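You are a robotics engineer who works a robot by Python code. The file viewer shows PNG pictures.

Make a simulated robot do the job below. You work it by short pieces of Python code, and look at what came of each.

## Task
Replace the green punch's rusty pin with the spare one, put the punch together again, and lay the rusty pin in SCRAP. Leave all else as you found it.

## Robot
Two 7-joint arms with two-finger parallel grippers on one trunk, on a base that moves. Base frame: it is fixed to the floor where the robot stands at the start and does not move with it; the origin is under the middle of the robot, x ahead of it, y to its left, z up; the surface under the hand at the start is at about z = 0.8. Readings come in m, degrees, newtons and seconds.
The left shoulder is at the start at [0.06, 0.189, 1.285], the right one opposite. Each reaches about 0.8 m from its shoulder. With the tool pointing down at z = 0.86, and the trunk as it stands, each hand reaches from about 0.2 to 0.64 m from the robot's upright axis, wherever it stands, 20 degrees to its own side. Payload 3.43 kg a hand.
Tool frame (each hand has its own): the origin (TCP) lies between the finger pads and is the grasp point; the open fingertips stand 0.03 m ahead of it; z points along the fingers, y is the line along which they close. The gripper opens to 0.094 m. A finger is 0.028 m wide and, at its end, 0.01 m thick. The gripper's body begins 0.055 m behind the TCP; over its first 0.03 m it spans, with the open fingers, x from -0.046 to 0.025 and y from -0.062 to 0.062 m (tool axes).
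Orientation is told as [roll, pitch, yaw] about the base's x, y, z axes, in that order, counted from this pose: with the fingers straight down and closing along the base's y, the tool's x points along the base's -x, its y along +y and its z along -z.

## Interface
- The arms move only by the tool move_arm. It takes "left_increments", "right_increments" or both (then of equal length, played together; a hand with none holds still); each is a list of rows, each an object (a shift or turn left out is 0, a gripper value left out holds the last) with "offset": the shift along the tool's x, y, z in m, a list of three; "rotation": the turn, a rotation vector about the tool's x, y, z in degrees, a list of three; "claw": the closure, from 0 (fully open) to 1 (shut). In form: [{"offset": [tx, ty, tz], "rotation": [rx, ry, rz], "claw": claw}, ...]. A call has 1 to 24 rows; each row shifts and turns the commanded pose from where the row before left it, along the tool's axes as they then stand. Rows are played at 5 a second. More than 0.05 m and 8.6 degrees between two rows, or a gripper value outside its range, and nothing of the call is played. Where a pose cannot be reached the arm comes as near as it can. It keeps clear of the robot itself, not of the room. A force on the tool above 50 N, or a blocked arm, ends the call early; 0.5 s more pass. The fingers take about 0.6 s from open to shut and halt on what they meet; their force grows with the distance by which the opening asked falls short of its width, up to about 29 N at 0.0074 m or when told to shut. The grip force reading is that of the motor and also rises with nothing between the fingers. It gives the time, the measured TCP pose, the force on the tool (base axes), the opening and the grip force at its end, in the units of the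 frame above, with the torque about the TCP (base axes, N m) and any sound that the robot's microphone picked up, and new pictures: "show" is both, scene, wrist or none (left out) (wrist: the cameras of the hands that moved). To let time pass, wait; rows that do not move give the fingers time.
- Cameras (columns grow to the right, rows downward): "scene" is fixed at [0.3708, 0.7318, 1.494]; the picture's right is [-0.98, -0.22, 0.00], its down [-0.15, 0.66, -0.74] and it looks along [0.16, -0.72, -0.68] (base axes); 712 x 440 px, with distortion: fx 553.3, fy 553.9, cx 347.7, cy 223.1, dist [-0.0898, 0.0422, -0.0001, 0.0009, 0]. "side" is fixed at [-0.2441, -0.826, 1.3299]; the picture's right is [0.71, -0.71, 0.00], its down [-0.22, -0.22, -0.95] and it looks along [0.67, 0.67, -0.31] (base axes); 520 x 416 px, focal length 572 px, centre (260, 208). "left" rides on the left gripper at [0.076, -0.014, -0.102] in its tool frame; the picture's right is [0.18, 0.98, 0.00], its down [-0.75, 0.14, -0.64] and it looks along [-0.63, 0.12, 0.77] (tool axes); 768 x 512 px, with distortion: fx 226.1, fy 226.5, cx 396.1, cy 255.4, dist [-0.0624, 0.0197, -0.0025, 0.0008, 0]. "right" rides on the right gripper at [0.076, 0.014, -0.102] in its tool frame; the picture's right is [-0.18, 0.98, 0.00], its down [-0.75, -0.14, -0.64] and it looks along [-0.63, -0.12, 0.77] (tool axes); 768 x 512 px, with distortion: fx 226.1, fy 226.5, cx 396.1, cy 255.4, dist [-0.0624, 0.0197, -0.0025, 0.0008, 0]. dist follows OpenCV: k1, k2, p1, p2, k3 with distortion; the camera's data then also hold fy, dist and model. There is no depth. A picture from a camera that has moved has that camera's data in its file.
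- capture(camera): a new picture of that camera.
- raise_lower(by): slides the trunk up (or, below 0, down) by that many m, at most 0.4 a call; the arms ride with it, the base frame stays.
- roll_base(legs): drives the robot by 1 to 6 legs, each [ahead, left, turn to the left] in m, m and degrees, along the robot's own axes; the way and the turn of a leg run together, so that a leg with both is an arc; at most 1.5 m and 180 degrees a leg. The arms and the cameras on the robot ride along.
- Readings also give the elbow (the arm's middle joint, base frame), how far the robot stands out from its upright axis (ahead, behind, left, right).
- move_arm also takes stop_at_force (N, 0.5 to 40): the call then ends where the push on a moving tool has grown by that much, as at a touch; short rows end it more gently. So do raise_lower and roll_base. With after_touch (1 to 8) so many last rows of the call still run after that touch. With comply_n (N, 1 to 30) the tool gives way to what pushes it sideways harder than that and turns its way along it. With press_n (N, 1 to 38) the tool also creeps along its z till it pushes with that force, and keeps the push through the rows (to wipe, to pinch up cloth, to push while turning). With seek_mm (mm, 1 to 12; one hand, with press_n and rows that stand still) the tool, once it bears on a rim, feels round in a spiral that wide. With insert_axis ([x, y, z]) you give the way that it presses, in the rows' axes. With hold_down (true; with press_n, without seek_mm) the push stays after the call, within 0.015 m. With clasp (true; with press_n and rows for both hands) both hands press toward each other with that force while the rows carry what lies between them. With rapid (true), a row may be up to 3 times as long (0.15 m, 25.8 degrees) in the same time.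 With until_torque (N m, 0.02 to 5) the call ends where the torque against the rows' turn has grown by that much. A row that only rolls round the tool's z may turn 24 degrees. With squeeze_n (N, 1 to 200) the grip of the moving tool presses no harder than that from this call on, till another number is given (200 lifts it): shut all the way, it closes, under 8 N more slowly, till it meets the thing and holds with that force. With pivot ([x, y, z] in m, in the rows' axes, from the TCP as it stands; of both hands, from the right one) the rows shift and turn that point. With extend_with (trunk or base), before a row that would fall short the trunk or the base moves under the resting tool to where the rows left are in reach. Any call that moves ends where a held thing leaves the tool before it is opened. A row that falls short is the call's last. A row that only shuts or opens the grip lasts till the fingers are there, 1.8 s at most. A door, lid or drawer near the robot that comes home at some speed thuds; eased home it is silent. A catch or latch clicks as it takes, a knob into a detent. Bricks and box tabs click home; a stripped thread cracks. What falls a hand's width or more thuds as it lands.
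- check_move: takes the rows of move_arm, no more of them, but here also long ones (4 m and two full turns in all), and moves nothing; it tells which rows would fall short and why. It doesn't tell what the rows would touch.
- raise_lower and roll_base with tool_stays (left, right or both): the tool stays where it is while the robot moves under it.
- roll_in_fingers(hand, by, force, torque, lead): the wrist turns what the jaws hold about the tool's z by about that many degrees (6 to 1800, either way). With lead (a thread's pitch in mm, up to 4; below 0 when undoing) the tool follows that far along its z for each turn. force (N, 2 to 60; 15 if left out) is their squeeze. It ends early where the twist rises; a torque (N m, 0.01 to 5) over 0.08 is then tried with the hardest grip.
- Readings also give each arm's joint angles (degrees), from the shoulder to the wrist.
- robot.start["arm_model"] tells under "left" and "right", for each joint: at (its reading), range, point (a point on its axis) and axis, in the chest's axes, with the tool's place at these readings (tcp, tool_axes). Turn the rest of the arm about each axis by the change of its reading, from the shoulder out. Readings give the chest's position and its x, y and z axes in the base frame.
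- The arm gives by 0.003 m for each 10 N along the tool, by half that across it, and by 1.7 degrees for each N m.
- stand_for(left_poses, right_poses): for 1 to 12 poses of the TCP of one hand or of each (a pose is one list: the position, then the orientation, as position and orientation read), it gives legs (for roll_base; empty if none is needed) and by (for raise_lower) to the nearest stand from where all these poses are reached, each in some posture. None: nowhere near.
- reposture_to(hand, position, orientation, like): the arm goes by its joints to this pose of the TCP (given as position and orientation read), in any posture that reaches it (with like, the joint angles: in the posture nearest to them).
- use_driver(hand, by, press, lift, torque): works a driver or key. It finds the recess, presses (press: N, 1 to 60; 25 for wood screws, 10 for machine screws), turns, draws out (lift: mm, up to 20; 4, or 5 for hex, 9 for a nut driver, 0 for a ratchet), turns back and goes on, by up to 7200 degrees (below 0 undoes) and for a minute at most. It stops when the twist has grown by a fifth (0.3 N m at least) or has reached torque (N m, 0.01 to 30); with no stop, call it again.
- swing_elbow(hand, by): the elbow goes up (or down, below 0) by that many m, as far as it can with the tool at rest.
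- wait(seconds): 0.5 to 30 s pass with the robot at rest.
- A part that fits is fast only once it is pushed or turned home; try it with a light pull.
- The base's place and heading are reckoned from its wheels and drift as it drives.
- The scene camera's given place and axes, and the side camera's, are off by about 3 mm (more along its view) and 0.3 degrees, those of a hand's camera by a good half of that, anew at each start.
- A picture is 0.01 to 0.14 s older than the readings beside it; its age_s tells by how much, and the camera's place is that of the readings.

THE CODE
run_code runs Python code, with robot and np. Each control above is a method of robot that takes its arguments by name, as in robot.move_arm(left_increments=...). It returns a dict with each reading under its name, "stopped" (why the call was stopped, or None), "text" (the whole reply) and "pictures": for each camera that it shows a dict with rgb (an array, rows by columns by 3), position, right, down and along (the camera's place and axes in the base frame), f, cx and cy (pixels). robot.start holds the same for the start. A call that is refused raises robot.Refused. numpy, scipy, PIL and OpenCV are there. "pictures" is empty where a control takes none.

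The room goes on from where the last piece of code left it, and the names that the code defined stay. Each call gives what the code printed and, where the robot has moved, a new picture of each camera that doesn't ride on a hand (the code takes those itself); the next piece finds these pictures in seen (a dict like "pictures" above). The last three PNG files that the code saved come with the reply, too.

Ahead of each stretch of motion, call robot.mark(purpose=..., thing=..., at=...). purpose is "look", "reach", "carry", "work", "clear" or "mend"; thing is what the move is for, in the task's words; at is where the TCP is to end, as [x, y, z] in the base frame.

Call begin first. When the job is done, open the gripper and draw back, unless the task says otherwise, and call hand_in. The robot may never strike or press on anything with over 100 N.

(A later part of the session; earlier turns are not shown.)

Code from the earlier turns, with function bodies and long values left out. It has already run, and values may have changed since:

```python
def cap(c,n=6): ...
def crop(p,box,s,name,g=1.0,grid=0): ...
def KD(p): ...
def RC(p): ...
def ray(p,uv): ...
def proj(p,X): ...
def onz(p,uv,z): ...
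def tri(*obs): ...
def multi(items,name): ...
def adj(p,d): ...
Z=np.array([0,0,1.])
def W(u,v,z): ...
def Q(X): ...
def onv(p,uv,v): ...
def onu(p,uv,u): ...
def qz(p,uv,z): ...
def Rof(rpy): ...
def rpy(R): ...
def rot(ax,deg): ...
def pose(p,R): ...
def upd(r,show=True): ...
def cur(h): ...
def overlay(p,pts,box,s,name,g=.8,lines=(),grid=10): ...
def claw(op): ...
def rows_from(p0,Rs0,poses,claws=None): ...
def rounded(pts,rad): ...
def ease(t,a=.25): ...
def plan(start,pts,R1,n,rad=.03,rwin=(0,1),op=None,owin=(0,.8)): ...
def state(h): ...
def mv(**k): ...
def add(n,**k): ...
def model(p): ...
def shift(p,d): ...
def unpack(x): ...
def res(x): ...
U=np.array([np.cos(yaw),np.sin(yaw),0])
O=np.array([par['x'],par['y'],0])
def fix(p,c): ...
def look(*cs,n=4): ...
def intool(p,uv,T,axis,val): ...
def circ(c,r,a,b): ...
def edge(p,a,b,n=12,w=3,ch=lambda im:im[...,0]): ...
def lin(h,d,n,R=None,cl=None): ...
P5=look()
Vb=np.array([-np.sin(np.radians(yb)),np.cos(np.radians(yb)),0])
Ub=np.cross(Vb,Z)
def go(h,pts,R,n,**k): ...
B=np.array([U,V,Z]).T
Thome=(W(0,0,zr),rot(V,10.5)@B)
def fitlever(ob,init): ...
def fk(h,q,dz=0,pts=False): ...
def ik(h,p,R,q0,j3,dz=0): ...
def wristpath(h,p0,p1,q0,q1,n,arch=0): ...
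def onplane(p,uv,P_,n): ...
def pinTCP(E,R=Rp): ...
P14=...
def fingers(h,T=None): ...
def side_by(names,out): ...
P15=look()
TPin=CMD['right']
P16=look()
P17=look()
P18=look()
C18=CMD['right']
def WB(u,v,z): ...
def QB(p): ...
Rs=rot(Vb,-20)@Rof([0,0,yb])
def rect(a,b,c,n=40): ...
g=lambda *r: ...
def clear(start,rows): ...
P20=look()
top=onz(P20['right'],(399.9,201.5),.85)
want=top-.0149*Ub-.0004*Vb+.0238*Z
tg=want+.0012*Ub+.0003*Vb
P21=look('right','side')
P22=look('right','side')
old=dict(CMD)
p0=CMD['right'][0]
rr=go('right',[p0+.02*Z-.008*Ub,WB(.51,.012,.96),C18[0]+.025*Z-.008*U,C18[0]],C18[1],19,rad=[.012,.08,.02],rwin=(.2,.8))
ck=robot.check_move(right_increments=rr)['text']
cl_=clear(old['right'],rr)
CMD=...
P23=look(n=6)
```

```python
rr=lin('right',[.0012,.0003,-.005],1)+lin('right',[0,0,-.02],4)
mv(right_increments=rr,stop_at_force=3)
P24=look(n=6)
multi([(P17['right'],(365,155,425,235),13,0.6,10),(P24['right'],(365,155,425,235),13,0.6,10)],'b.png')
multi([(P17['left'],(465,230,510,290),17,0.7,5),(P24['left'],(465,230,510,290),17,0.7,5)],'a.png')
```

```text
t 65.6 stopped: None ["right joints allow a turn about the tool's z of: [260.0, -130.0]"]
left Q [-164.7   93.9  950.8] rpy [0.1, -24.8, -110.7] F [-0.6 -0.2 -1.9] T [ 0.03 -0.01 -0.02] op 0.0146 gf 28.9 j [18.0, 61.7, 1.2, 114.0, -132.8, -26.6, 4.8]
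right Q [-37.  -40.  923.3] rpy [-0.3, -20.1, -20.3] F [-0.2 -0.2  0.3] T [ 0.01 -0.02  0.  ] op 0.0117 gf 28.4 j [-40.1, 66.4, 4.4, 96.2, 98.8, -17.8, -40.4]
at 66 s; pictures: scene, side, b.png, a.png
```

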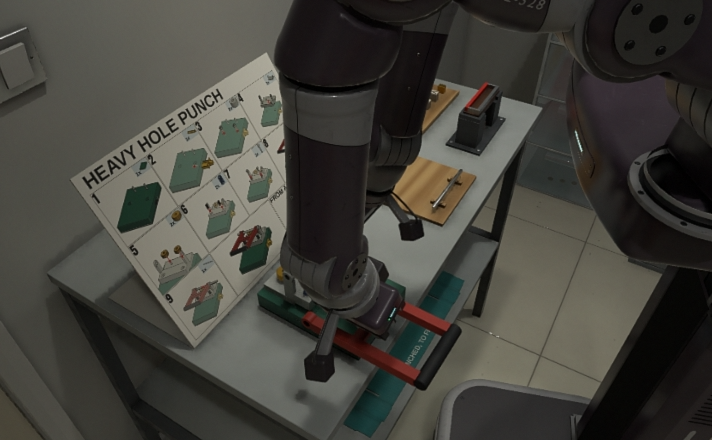

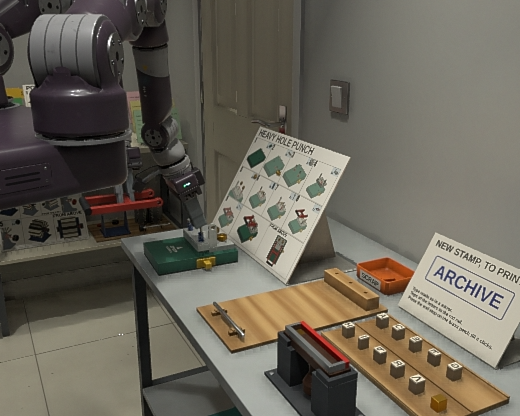

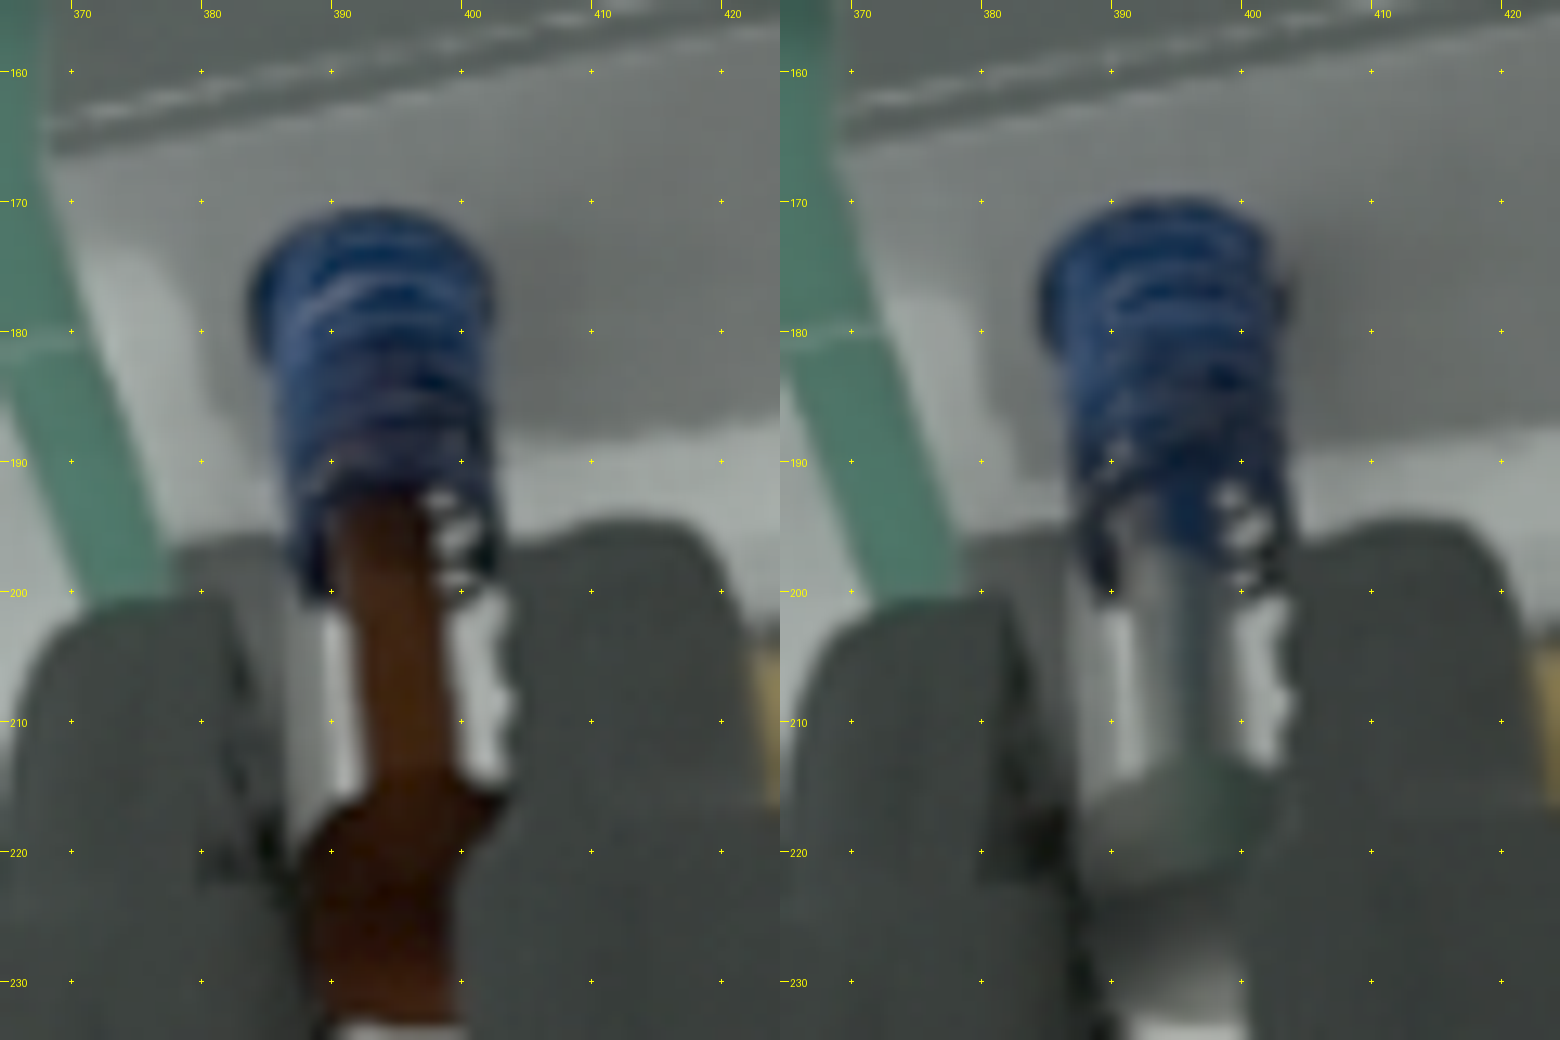

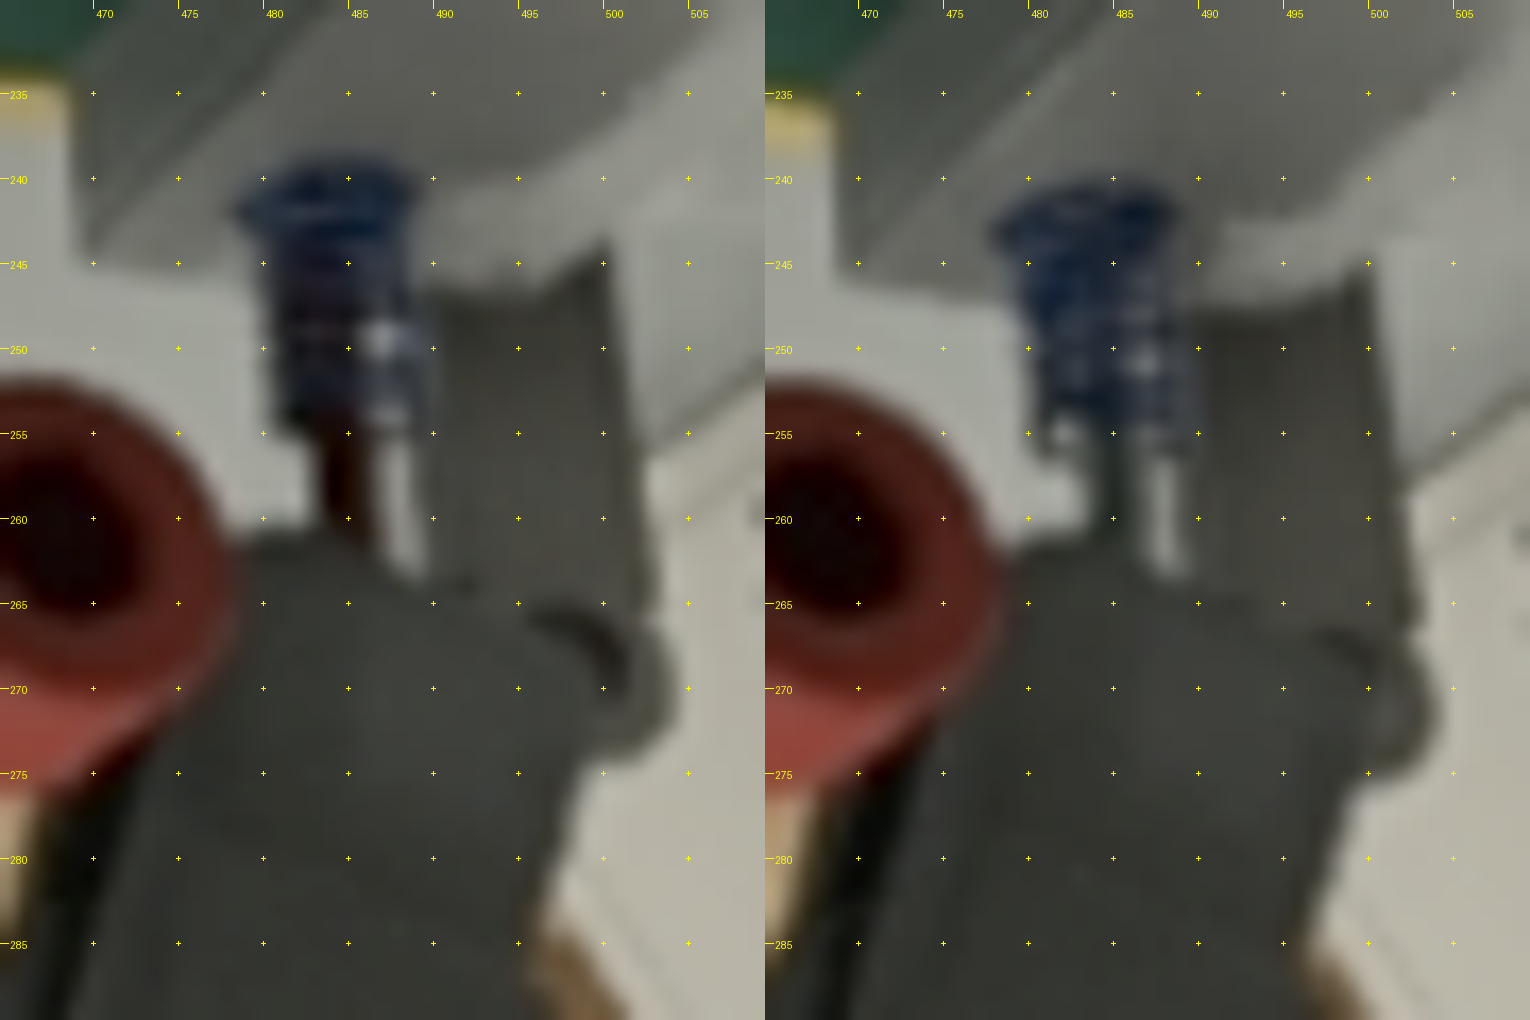

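```python
rr=lin('right',[.0002,.0002,-.003],1)+lin('right',[0,0,-.018],7)
mv(right_increments=rr+[{}],stop_at_force=5)
P25=look(n=6)
multi([(P16['right'],(365,170,425,250),13,0.6,10),(P25['right'],(365,170,425,250),13,0.6,10)],'b.png')
print(Q(CMD['right'][0])*1000,Q(TPin[0])*1000)
```

```text
t 67.6 stopped: None ["right joints allow a turn about the tool's z of: [270.0, -130.0]"]
left Q [-165.    93.8  950.9] rpy [0.1, -24.8, -110.7] F [ 1.   0.1 -1.9] T [ 0.03 -0.02  0.  ] op 0.0146 gf 29.1 j [18.0, 61.7, 1.2, 114.0, -132.9, -26.6, 4.8]
right Q [-37.7 -40.3 904.6] rpy [-0.3, -20.1, -20.4] F [-0.3 -1.2  0.5] T [0.02 0.04 0.  ] op 0.0117 gf 29.2 j [-40.2, 69.3, 5.3, 93.1, 96.9, -17.7, -38.2]
[-35.4797 -38.759  903.4647] [-36.8797 -39.259  904.4647]
at 68 s; pictures: scene, side, b.png
```

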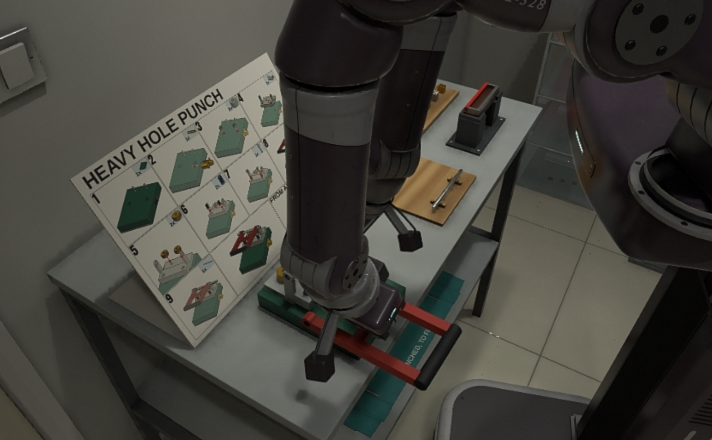

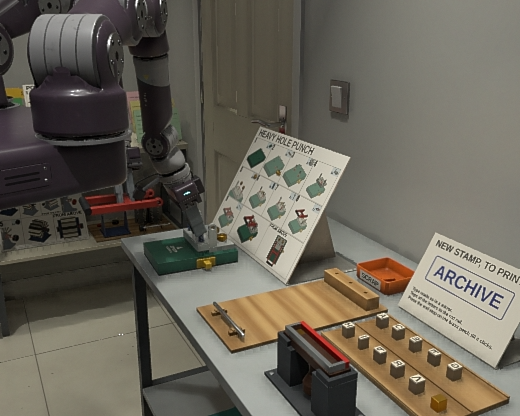

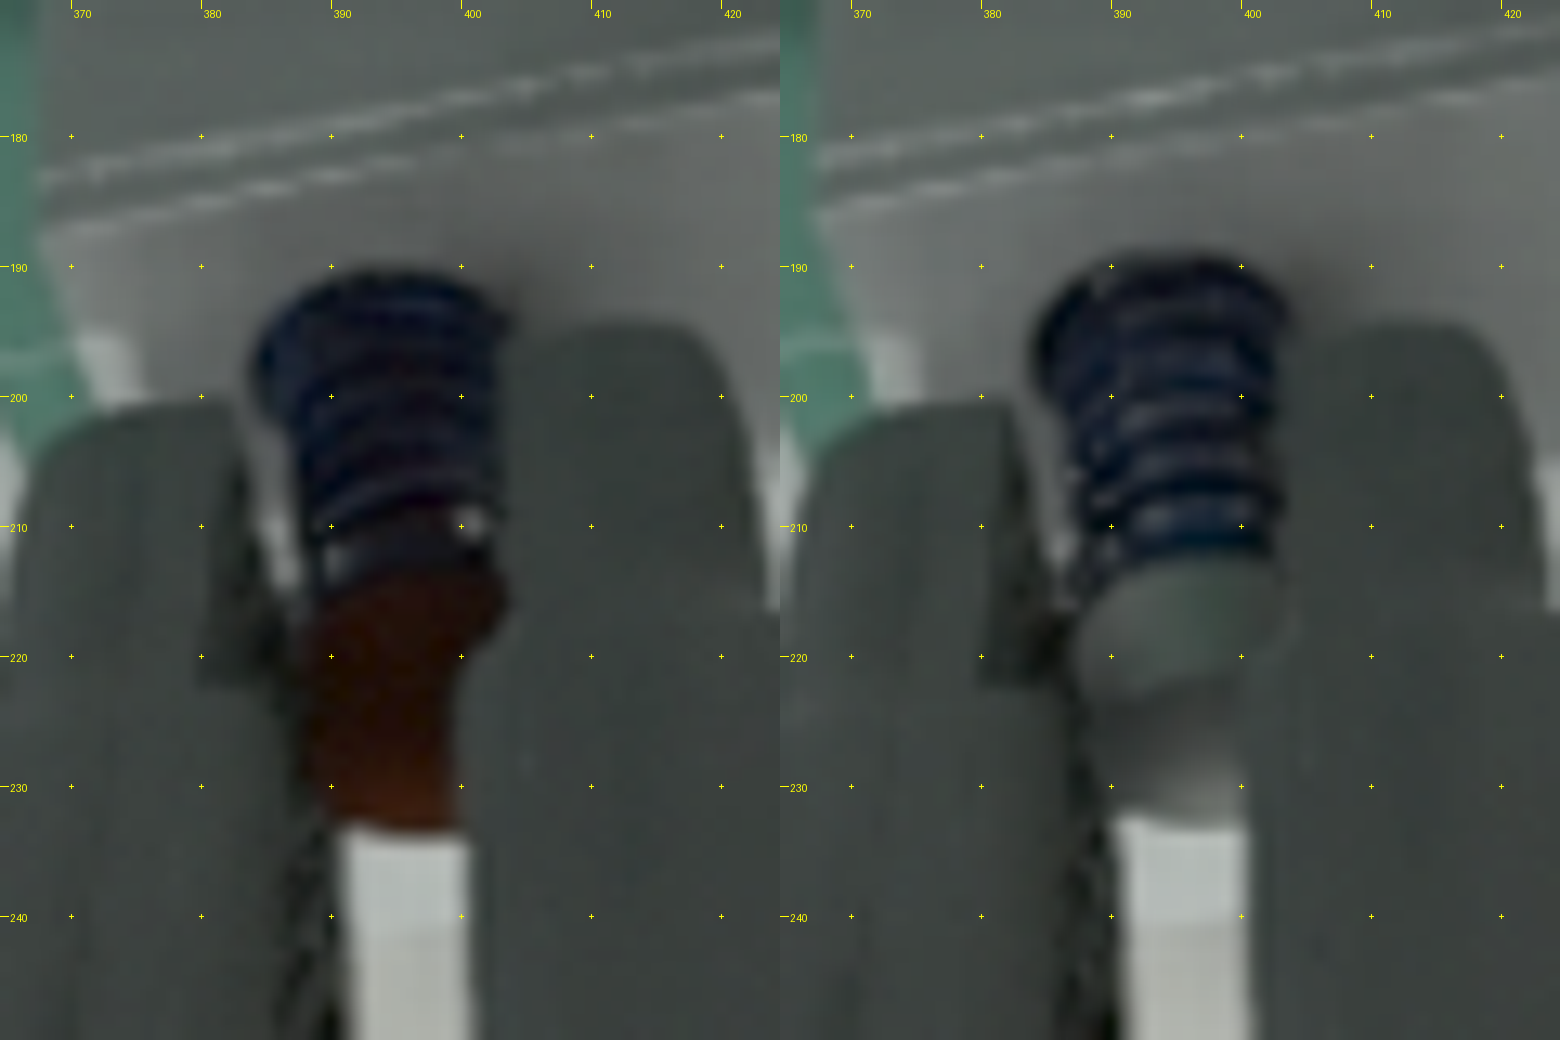

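```python
robot.mark(purpose='work',thing="spare pin",at=(CMD['right'][0]-.003*Z).tolist())
mv(right_increments=lin('right',[0,-.0002,-.0035],4)+[{},{}],stop_at_force=6)
P26=look('right',n=6)
multi([(P25['right'],(365,170,425,250),13,0.6,10),(P26['right'],(365,170,425,250),13,0.6,10)],'b.png')
```

```text
t 69.0 stopped: stopped in row 4 (right hand): the force on the tool changed by as much as was asked; the commanded pose now lies on the row's line, as far along as the tool got ["right joints allow a turn about the tool's z of: [260.0, -130.0]", "stopped in row 4 (right hand): the force on the tool changed by as much as was asked; the commanded pose now lies on the row's line, as far along as the tool got"]
left Q [-164.8   94.   950.8] rpy [0.1, -24.8, -110.7] F [-0.3  0.3 -0.7] T [ 0.04 -0.07  0.02] op 0.0146 gf 28.9 j [18.0, 61.7, 1.2, 114.0, -132.9, -26.6, 4.9]
right Q [-37.5 -40.3 904.6] rpy [-0.2, -19.9, -20.4] F [-0.2 -0.2 -0.3] T [-0.02  0.02 -0.02] op 0.0117 gf 29.5 j [-40.2, 69.2, 5.3, 93.2, 96.9, -17.6, -38.2]
at 69 s; pictures: scene, side, b.png
```

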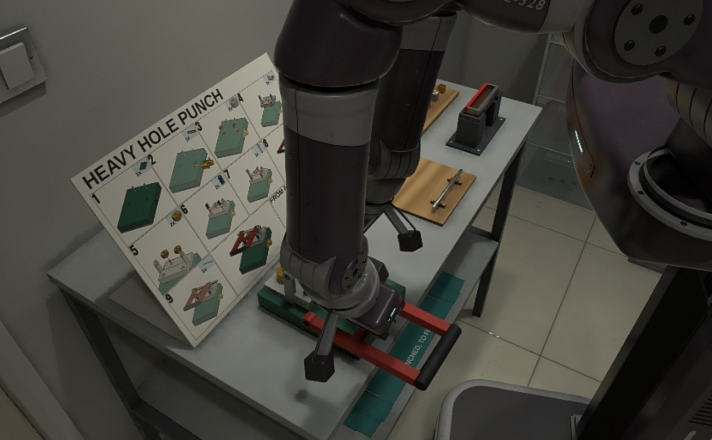

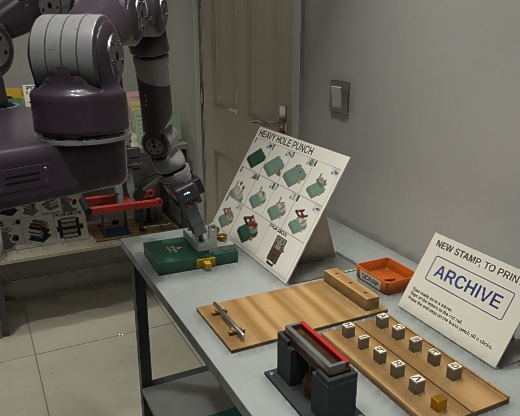

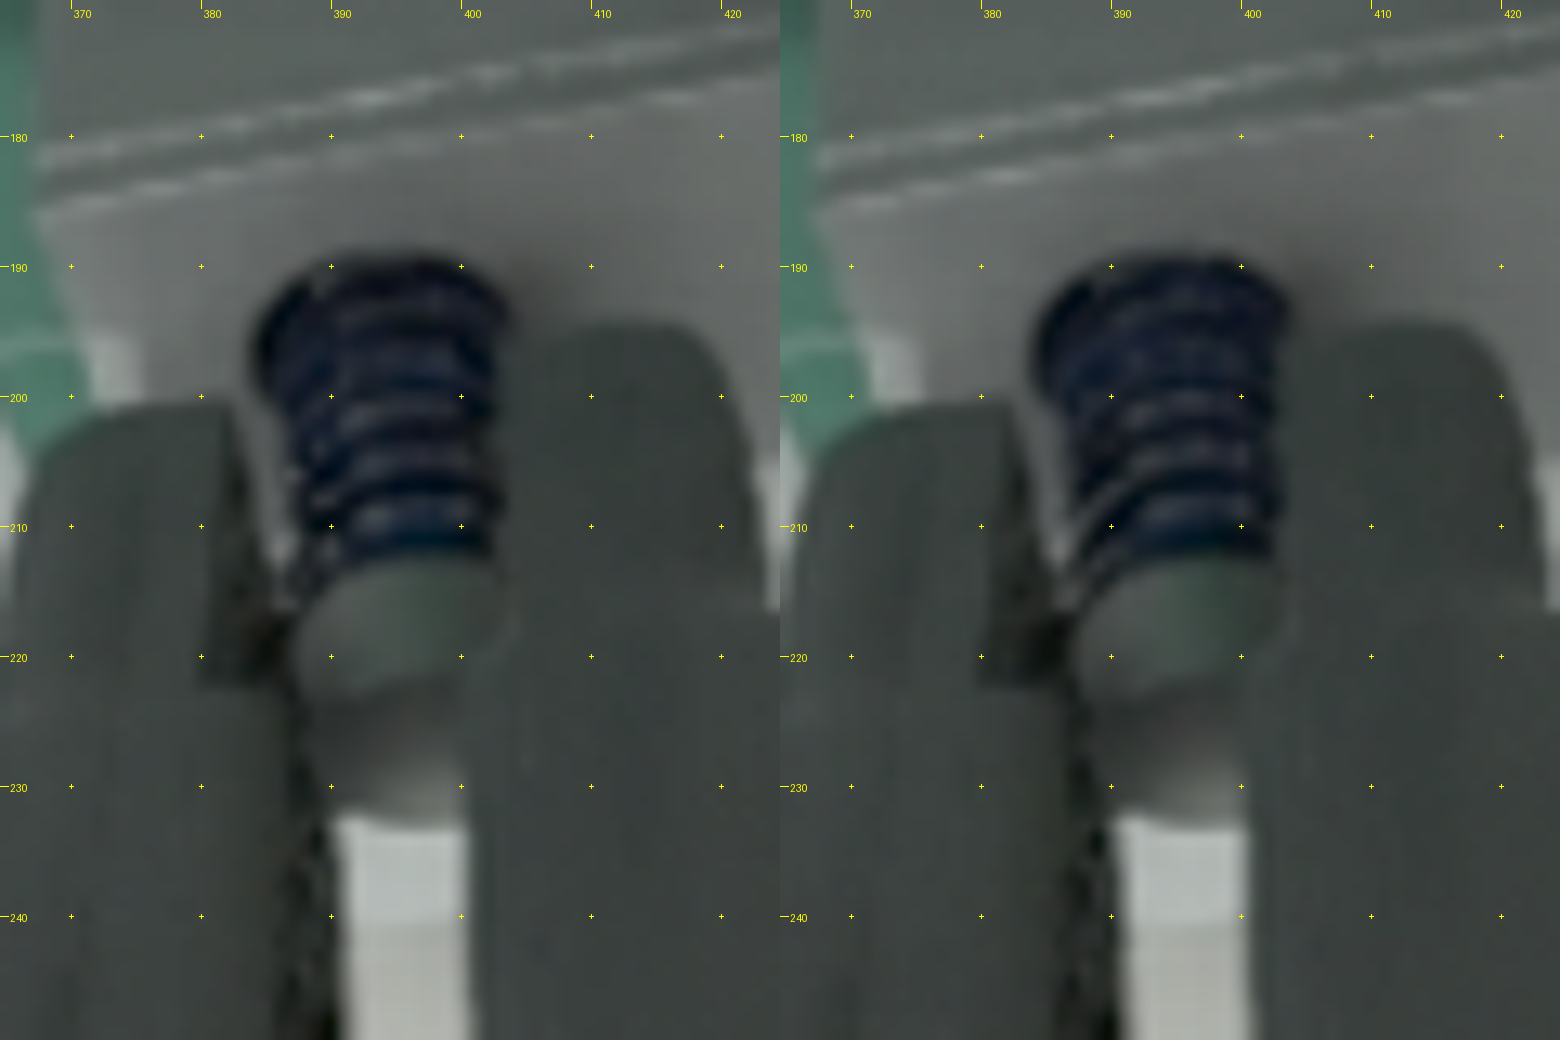

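```python
CMD['right']=(W(-.0355,-.0388,.9035),CMD['right'][1])
robot.mark(purpose='clear',thing="spare pin",at=(CMD['right'][0]+.027*Z).tolist())
mv(right_increments=[{'claw':claw(.026)}]+lin('right',[-.002,-.001,.027],3))
P27=look(n=6)
multi([(P14['right'],(365,150,425,220),13,0.6,10),(P27['right'],(365,150,425,220),13,0.6,10)],'b.png')
multi([(P14['left'],(465,230,510,275),17,0.7,5),(P27['left'],(465,230,510,275),17,0.7,5)],'a.png')
multi([(P14['scene'],(420,160,480,220),13,0.8,10),(P27['scene'],(420,160,480,220),13,0.8,10)],'c.png')
```

```text
t 70.5 stopped: None ["right joints allow a turn about the tool's z of: [260.0, -130.0]"]
left Q [-164.8   93.8  950.8] rpy [0.1, -24.8, -110.7] F [ 0.4 -0.5 -1.5] T [ 0.04 -0.05 -0.02] op 0.0146 gf 29.0 j [18.0, 61.7, 1.2, 114.0, -132.9, -26.6, 4.8]
right Q [-39.1 -40.9 931.7] rpy [-0.2, -20.1, -20.9] F [ 0.7 -0.1  0. ] T [ 0.01 -0.01  0.03] op 0.0264 gf 0.0 j [-40.4, 65.2, 4.1, 97.5, 100.6, -18.0, -41.5]
at 71 s; pictures: scene, side, b.png, a.png, c.png
```

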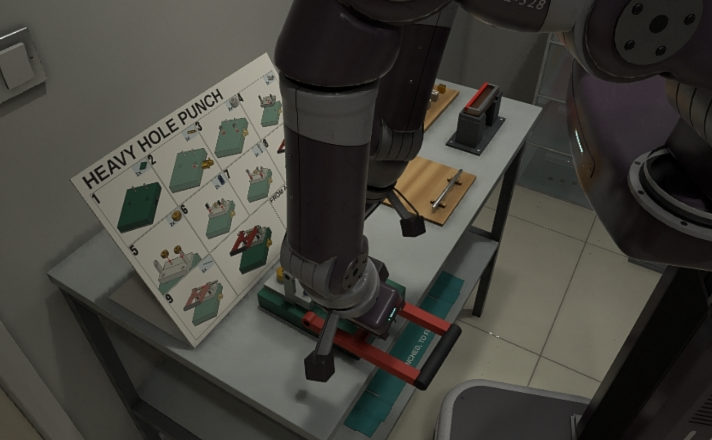

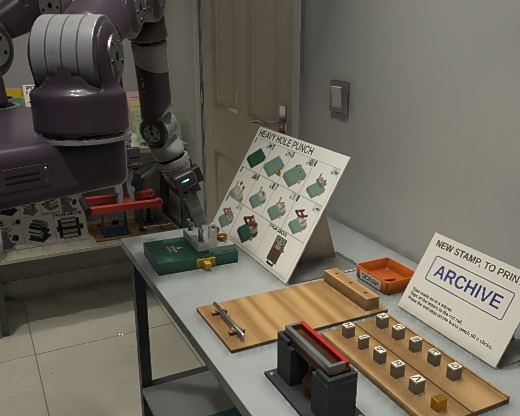

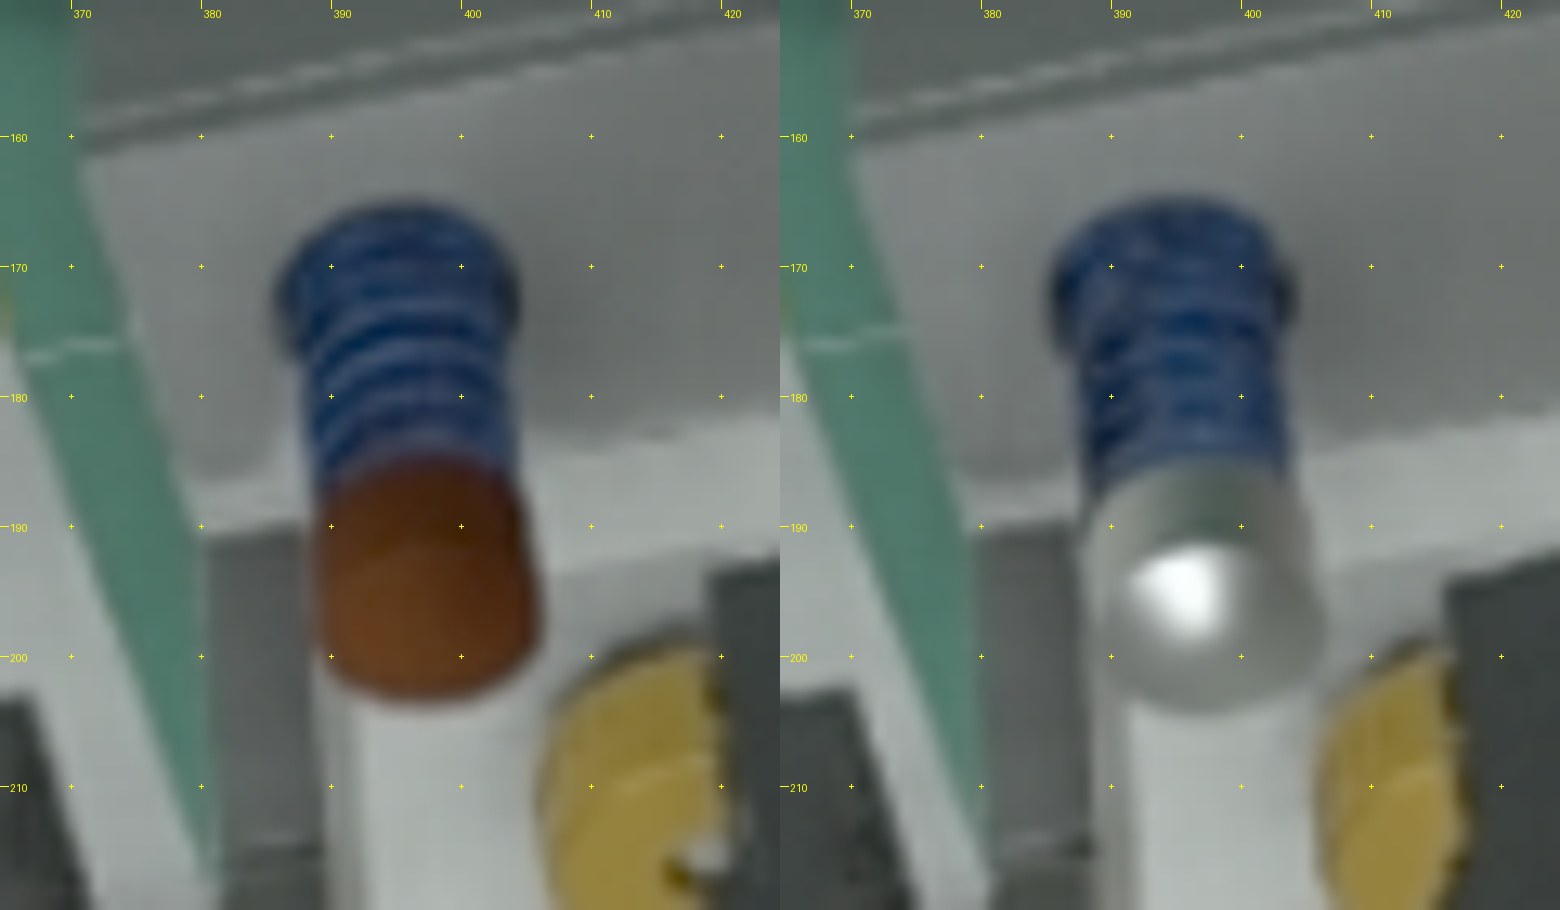

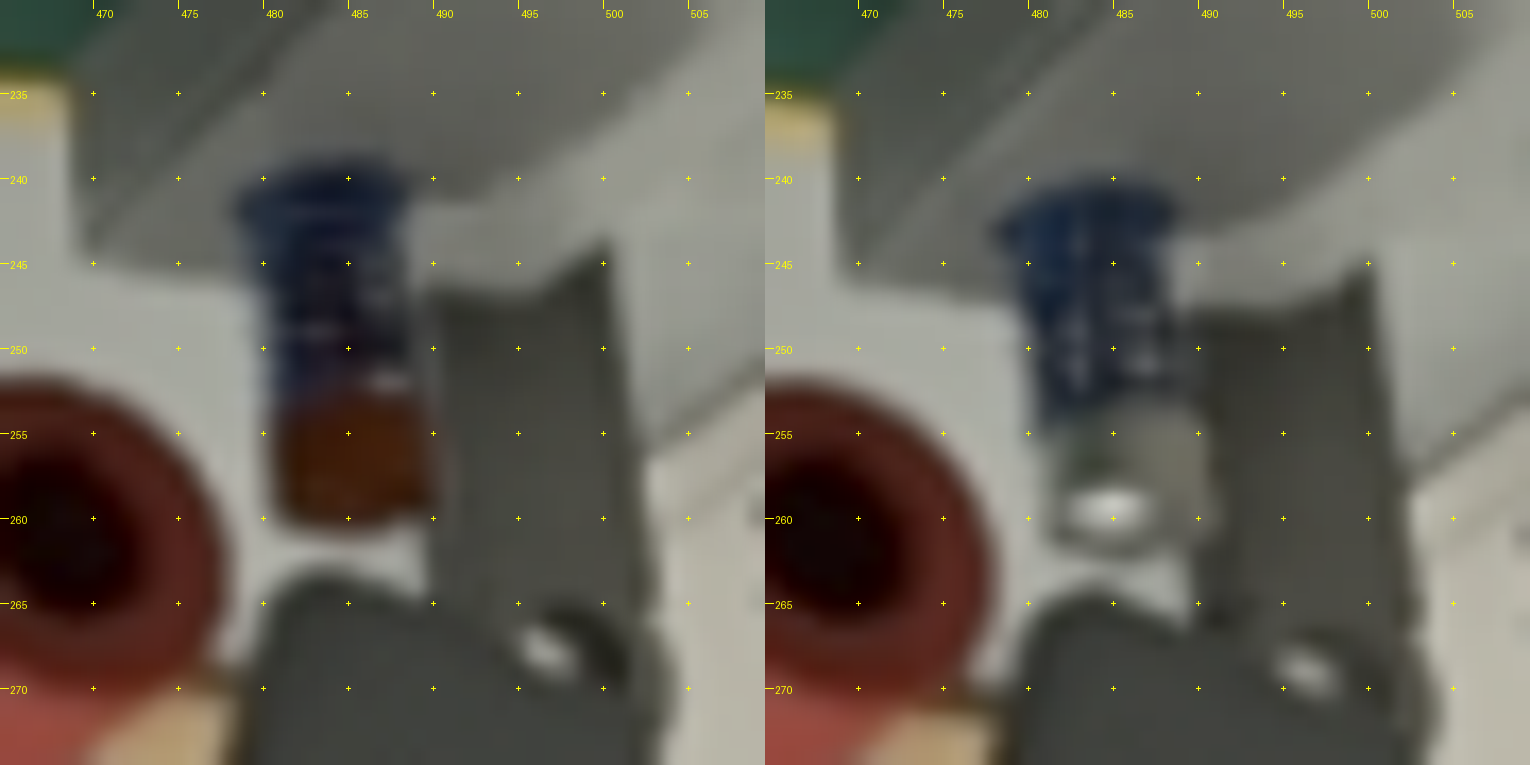

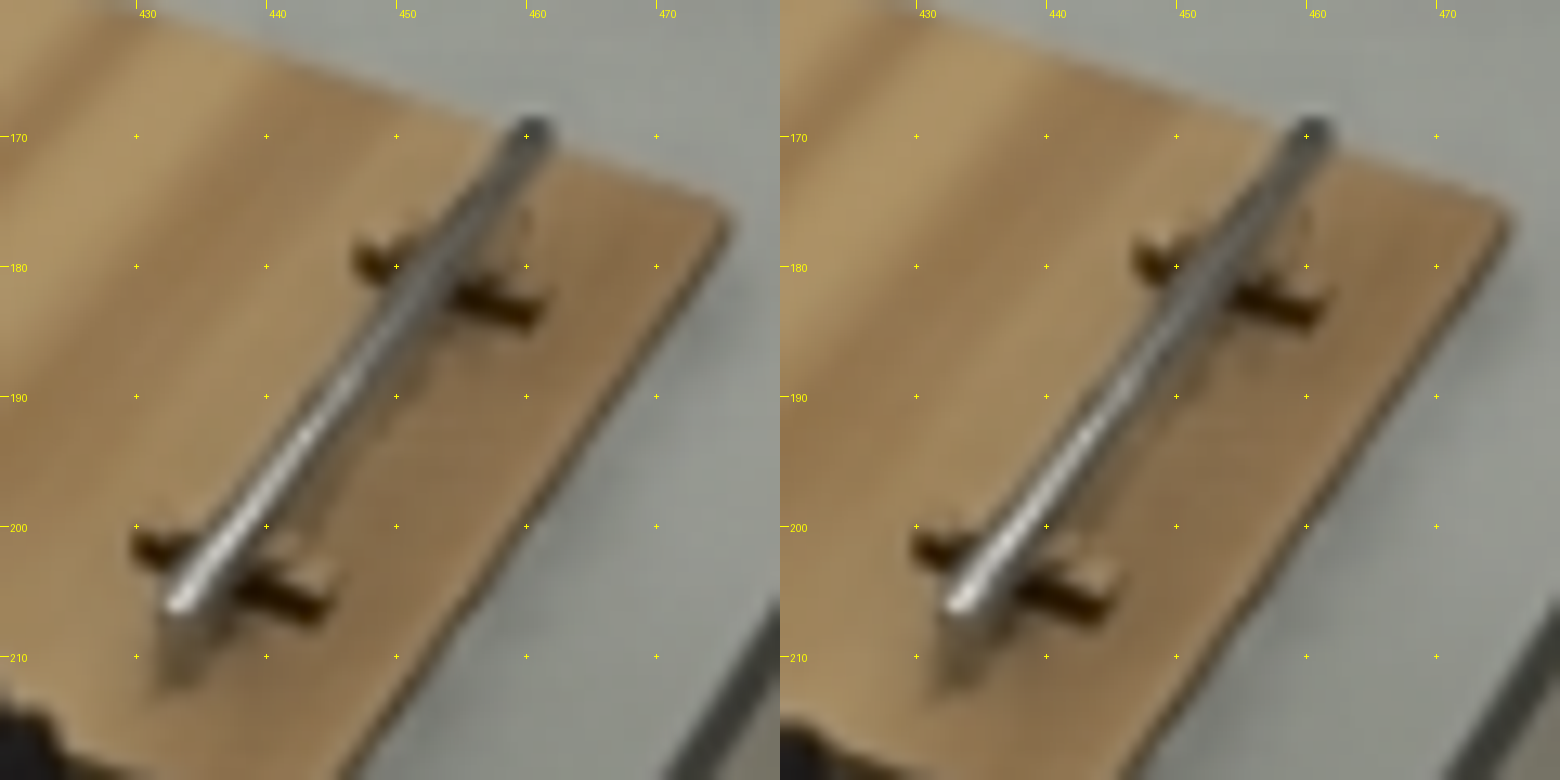

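```python
def seg(a,b,n=8):
    a,b=np.array(a)/1000,np.array(b)/1000;t=np.linspace(0,1,n)[:,None];return [(p,(b-a)/np.linalg.norm(b-a)) for p in a+t*(b-a)]
def arc(c,r,a0=0,a1=360,n=16):
    c=np.array(c)/1000;r=r/1000;return [(c+r*np.array([np.cos(t),0,np.sin(t)]),np.array([-np.sin(t),0,np.cos(t)])) for t in np.radians(np.linspace(a0,a1,n,endpoint=False))]
LE={'ti1':seg([-145,33.3,6.9],[-95,33.3,6.9]),'ti2':seg([-52,33.3,6.9],[-14,33.3,6.9]),'to':seg([-148,47.3,6.9],[-95,47.3,6.9]),
'bo':seg([-148,47.3,-9.3],[-35,47.3,-9.3],14),'rbi':seg([-148,-33.3,-9.3],[-105,-33.3,-9.3]),'rti':seg([-148,-33.3,6.9],[-105,-33.3,6.9]),'rto':seg([-148,-47.3,6.9],[-108,-47.3,6.9]),
'rbi2':seg([-19,-33.3,-9.3],[-10,-33.3,-9.3],4),'rti2':seg([-17,-33.3,6.9],[-10,-33.3,6.9],4),
'hend':arc([-160.6,47.3,.7],9.5,170,300,8),'eyeR':arc([0,-33.3,0],4.1)}
PE={'blt':seg([-128,69.2,828],[50,69.2,828],14),'bf':seg([-133.9,62,828],[-133.9,15,828]),'bb':seg([54.8,66,828],[54.8,56,828],4),
'hole':arc([0,55,887.3],4.1),'earb':seg([9,55,850],[9,55,872],6),'earRb':seg([9,-49,852],[9,-49,874],6),'earRf':seg([-9,-49,858],[-9,-49,874],6),
'hb':seg([-33,55,835],[-13,55,835],6),'hf':seg([-36,55,837],[-36,55,850],4),'ht':seg([14,55,842],[50,55,842],6)}
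def drawE(p,sets,box,s,name):
    pts=[T[0]+T[1]@q for E,T in sets for k in E for q,_ in E[k]];overlay(p,pts,box,s,name,.7,grid=0)
drawE(P5['left'],[(LE,Thome),(PE,(O,B))],(170,0,660,290),3.2,'a.png')
crop(P5['left'],(460,70,660,215),8,'b.png',.6,10)
```

```text
at 71 s; pictures: a.png, b.png
```

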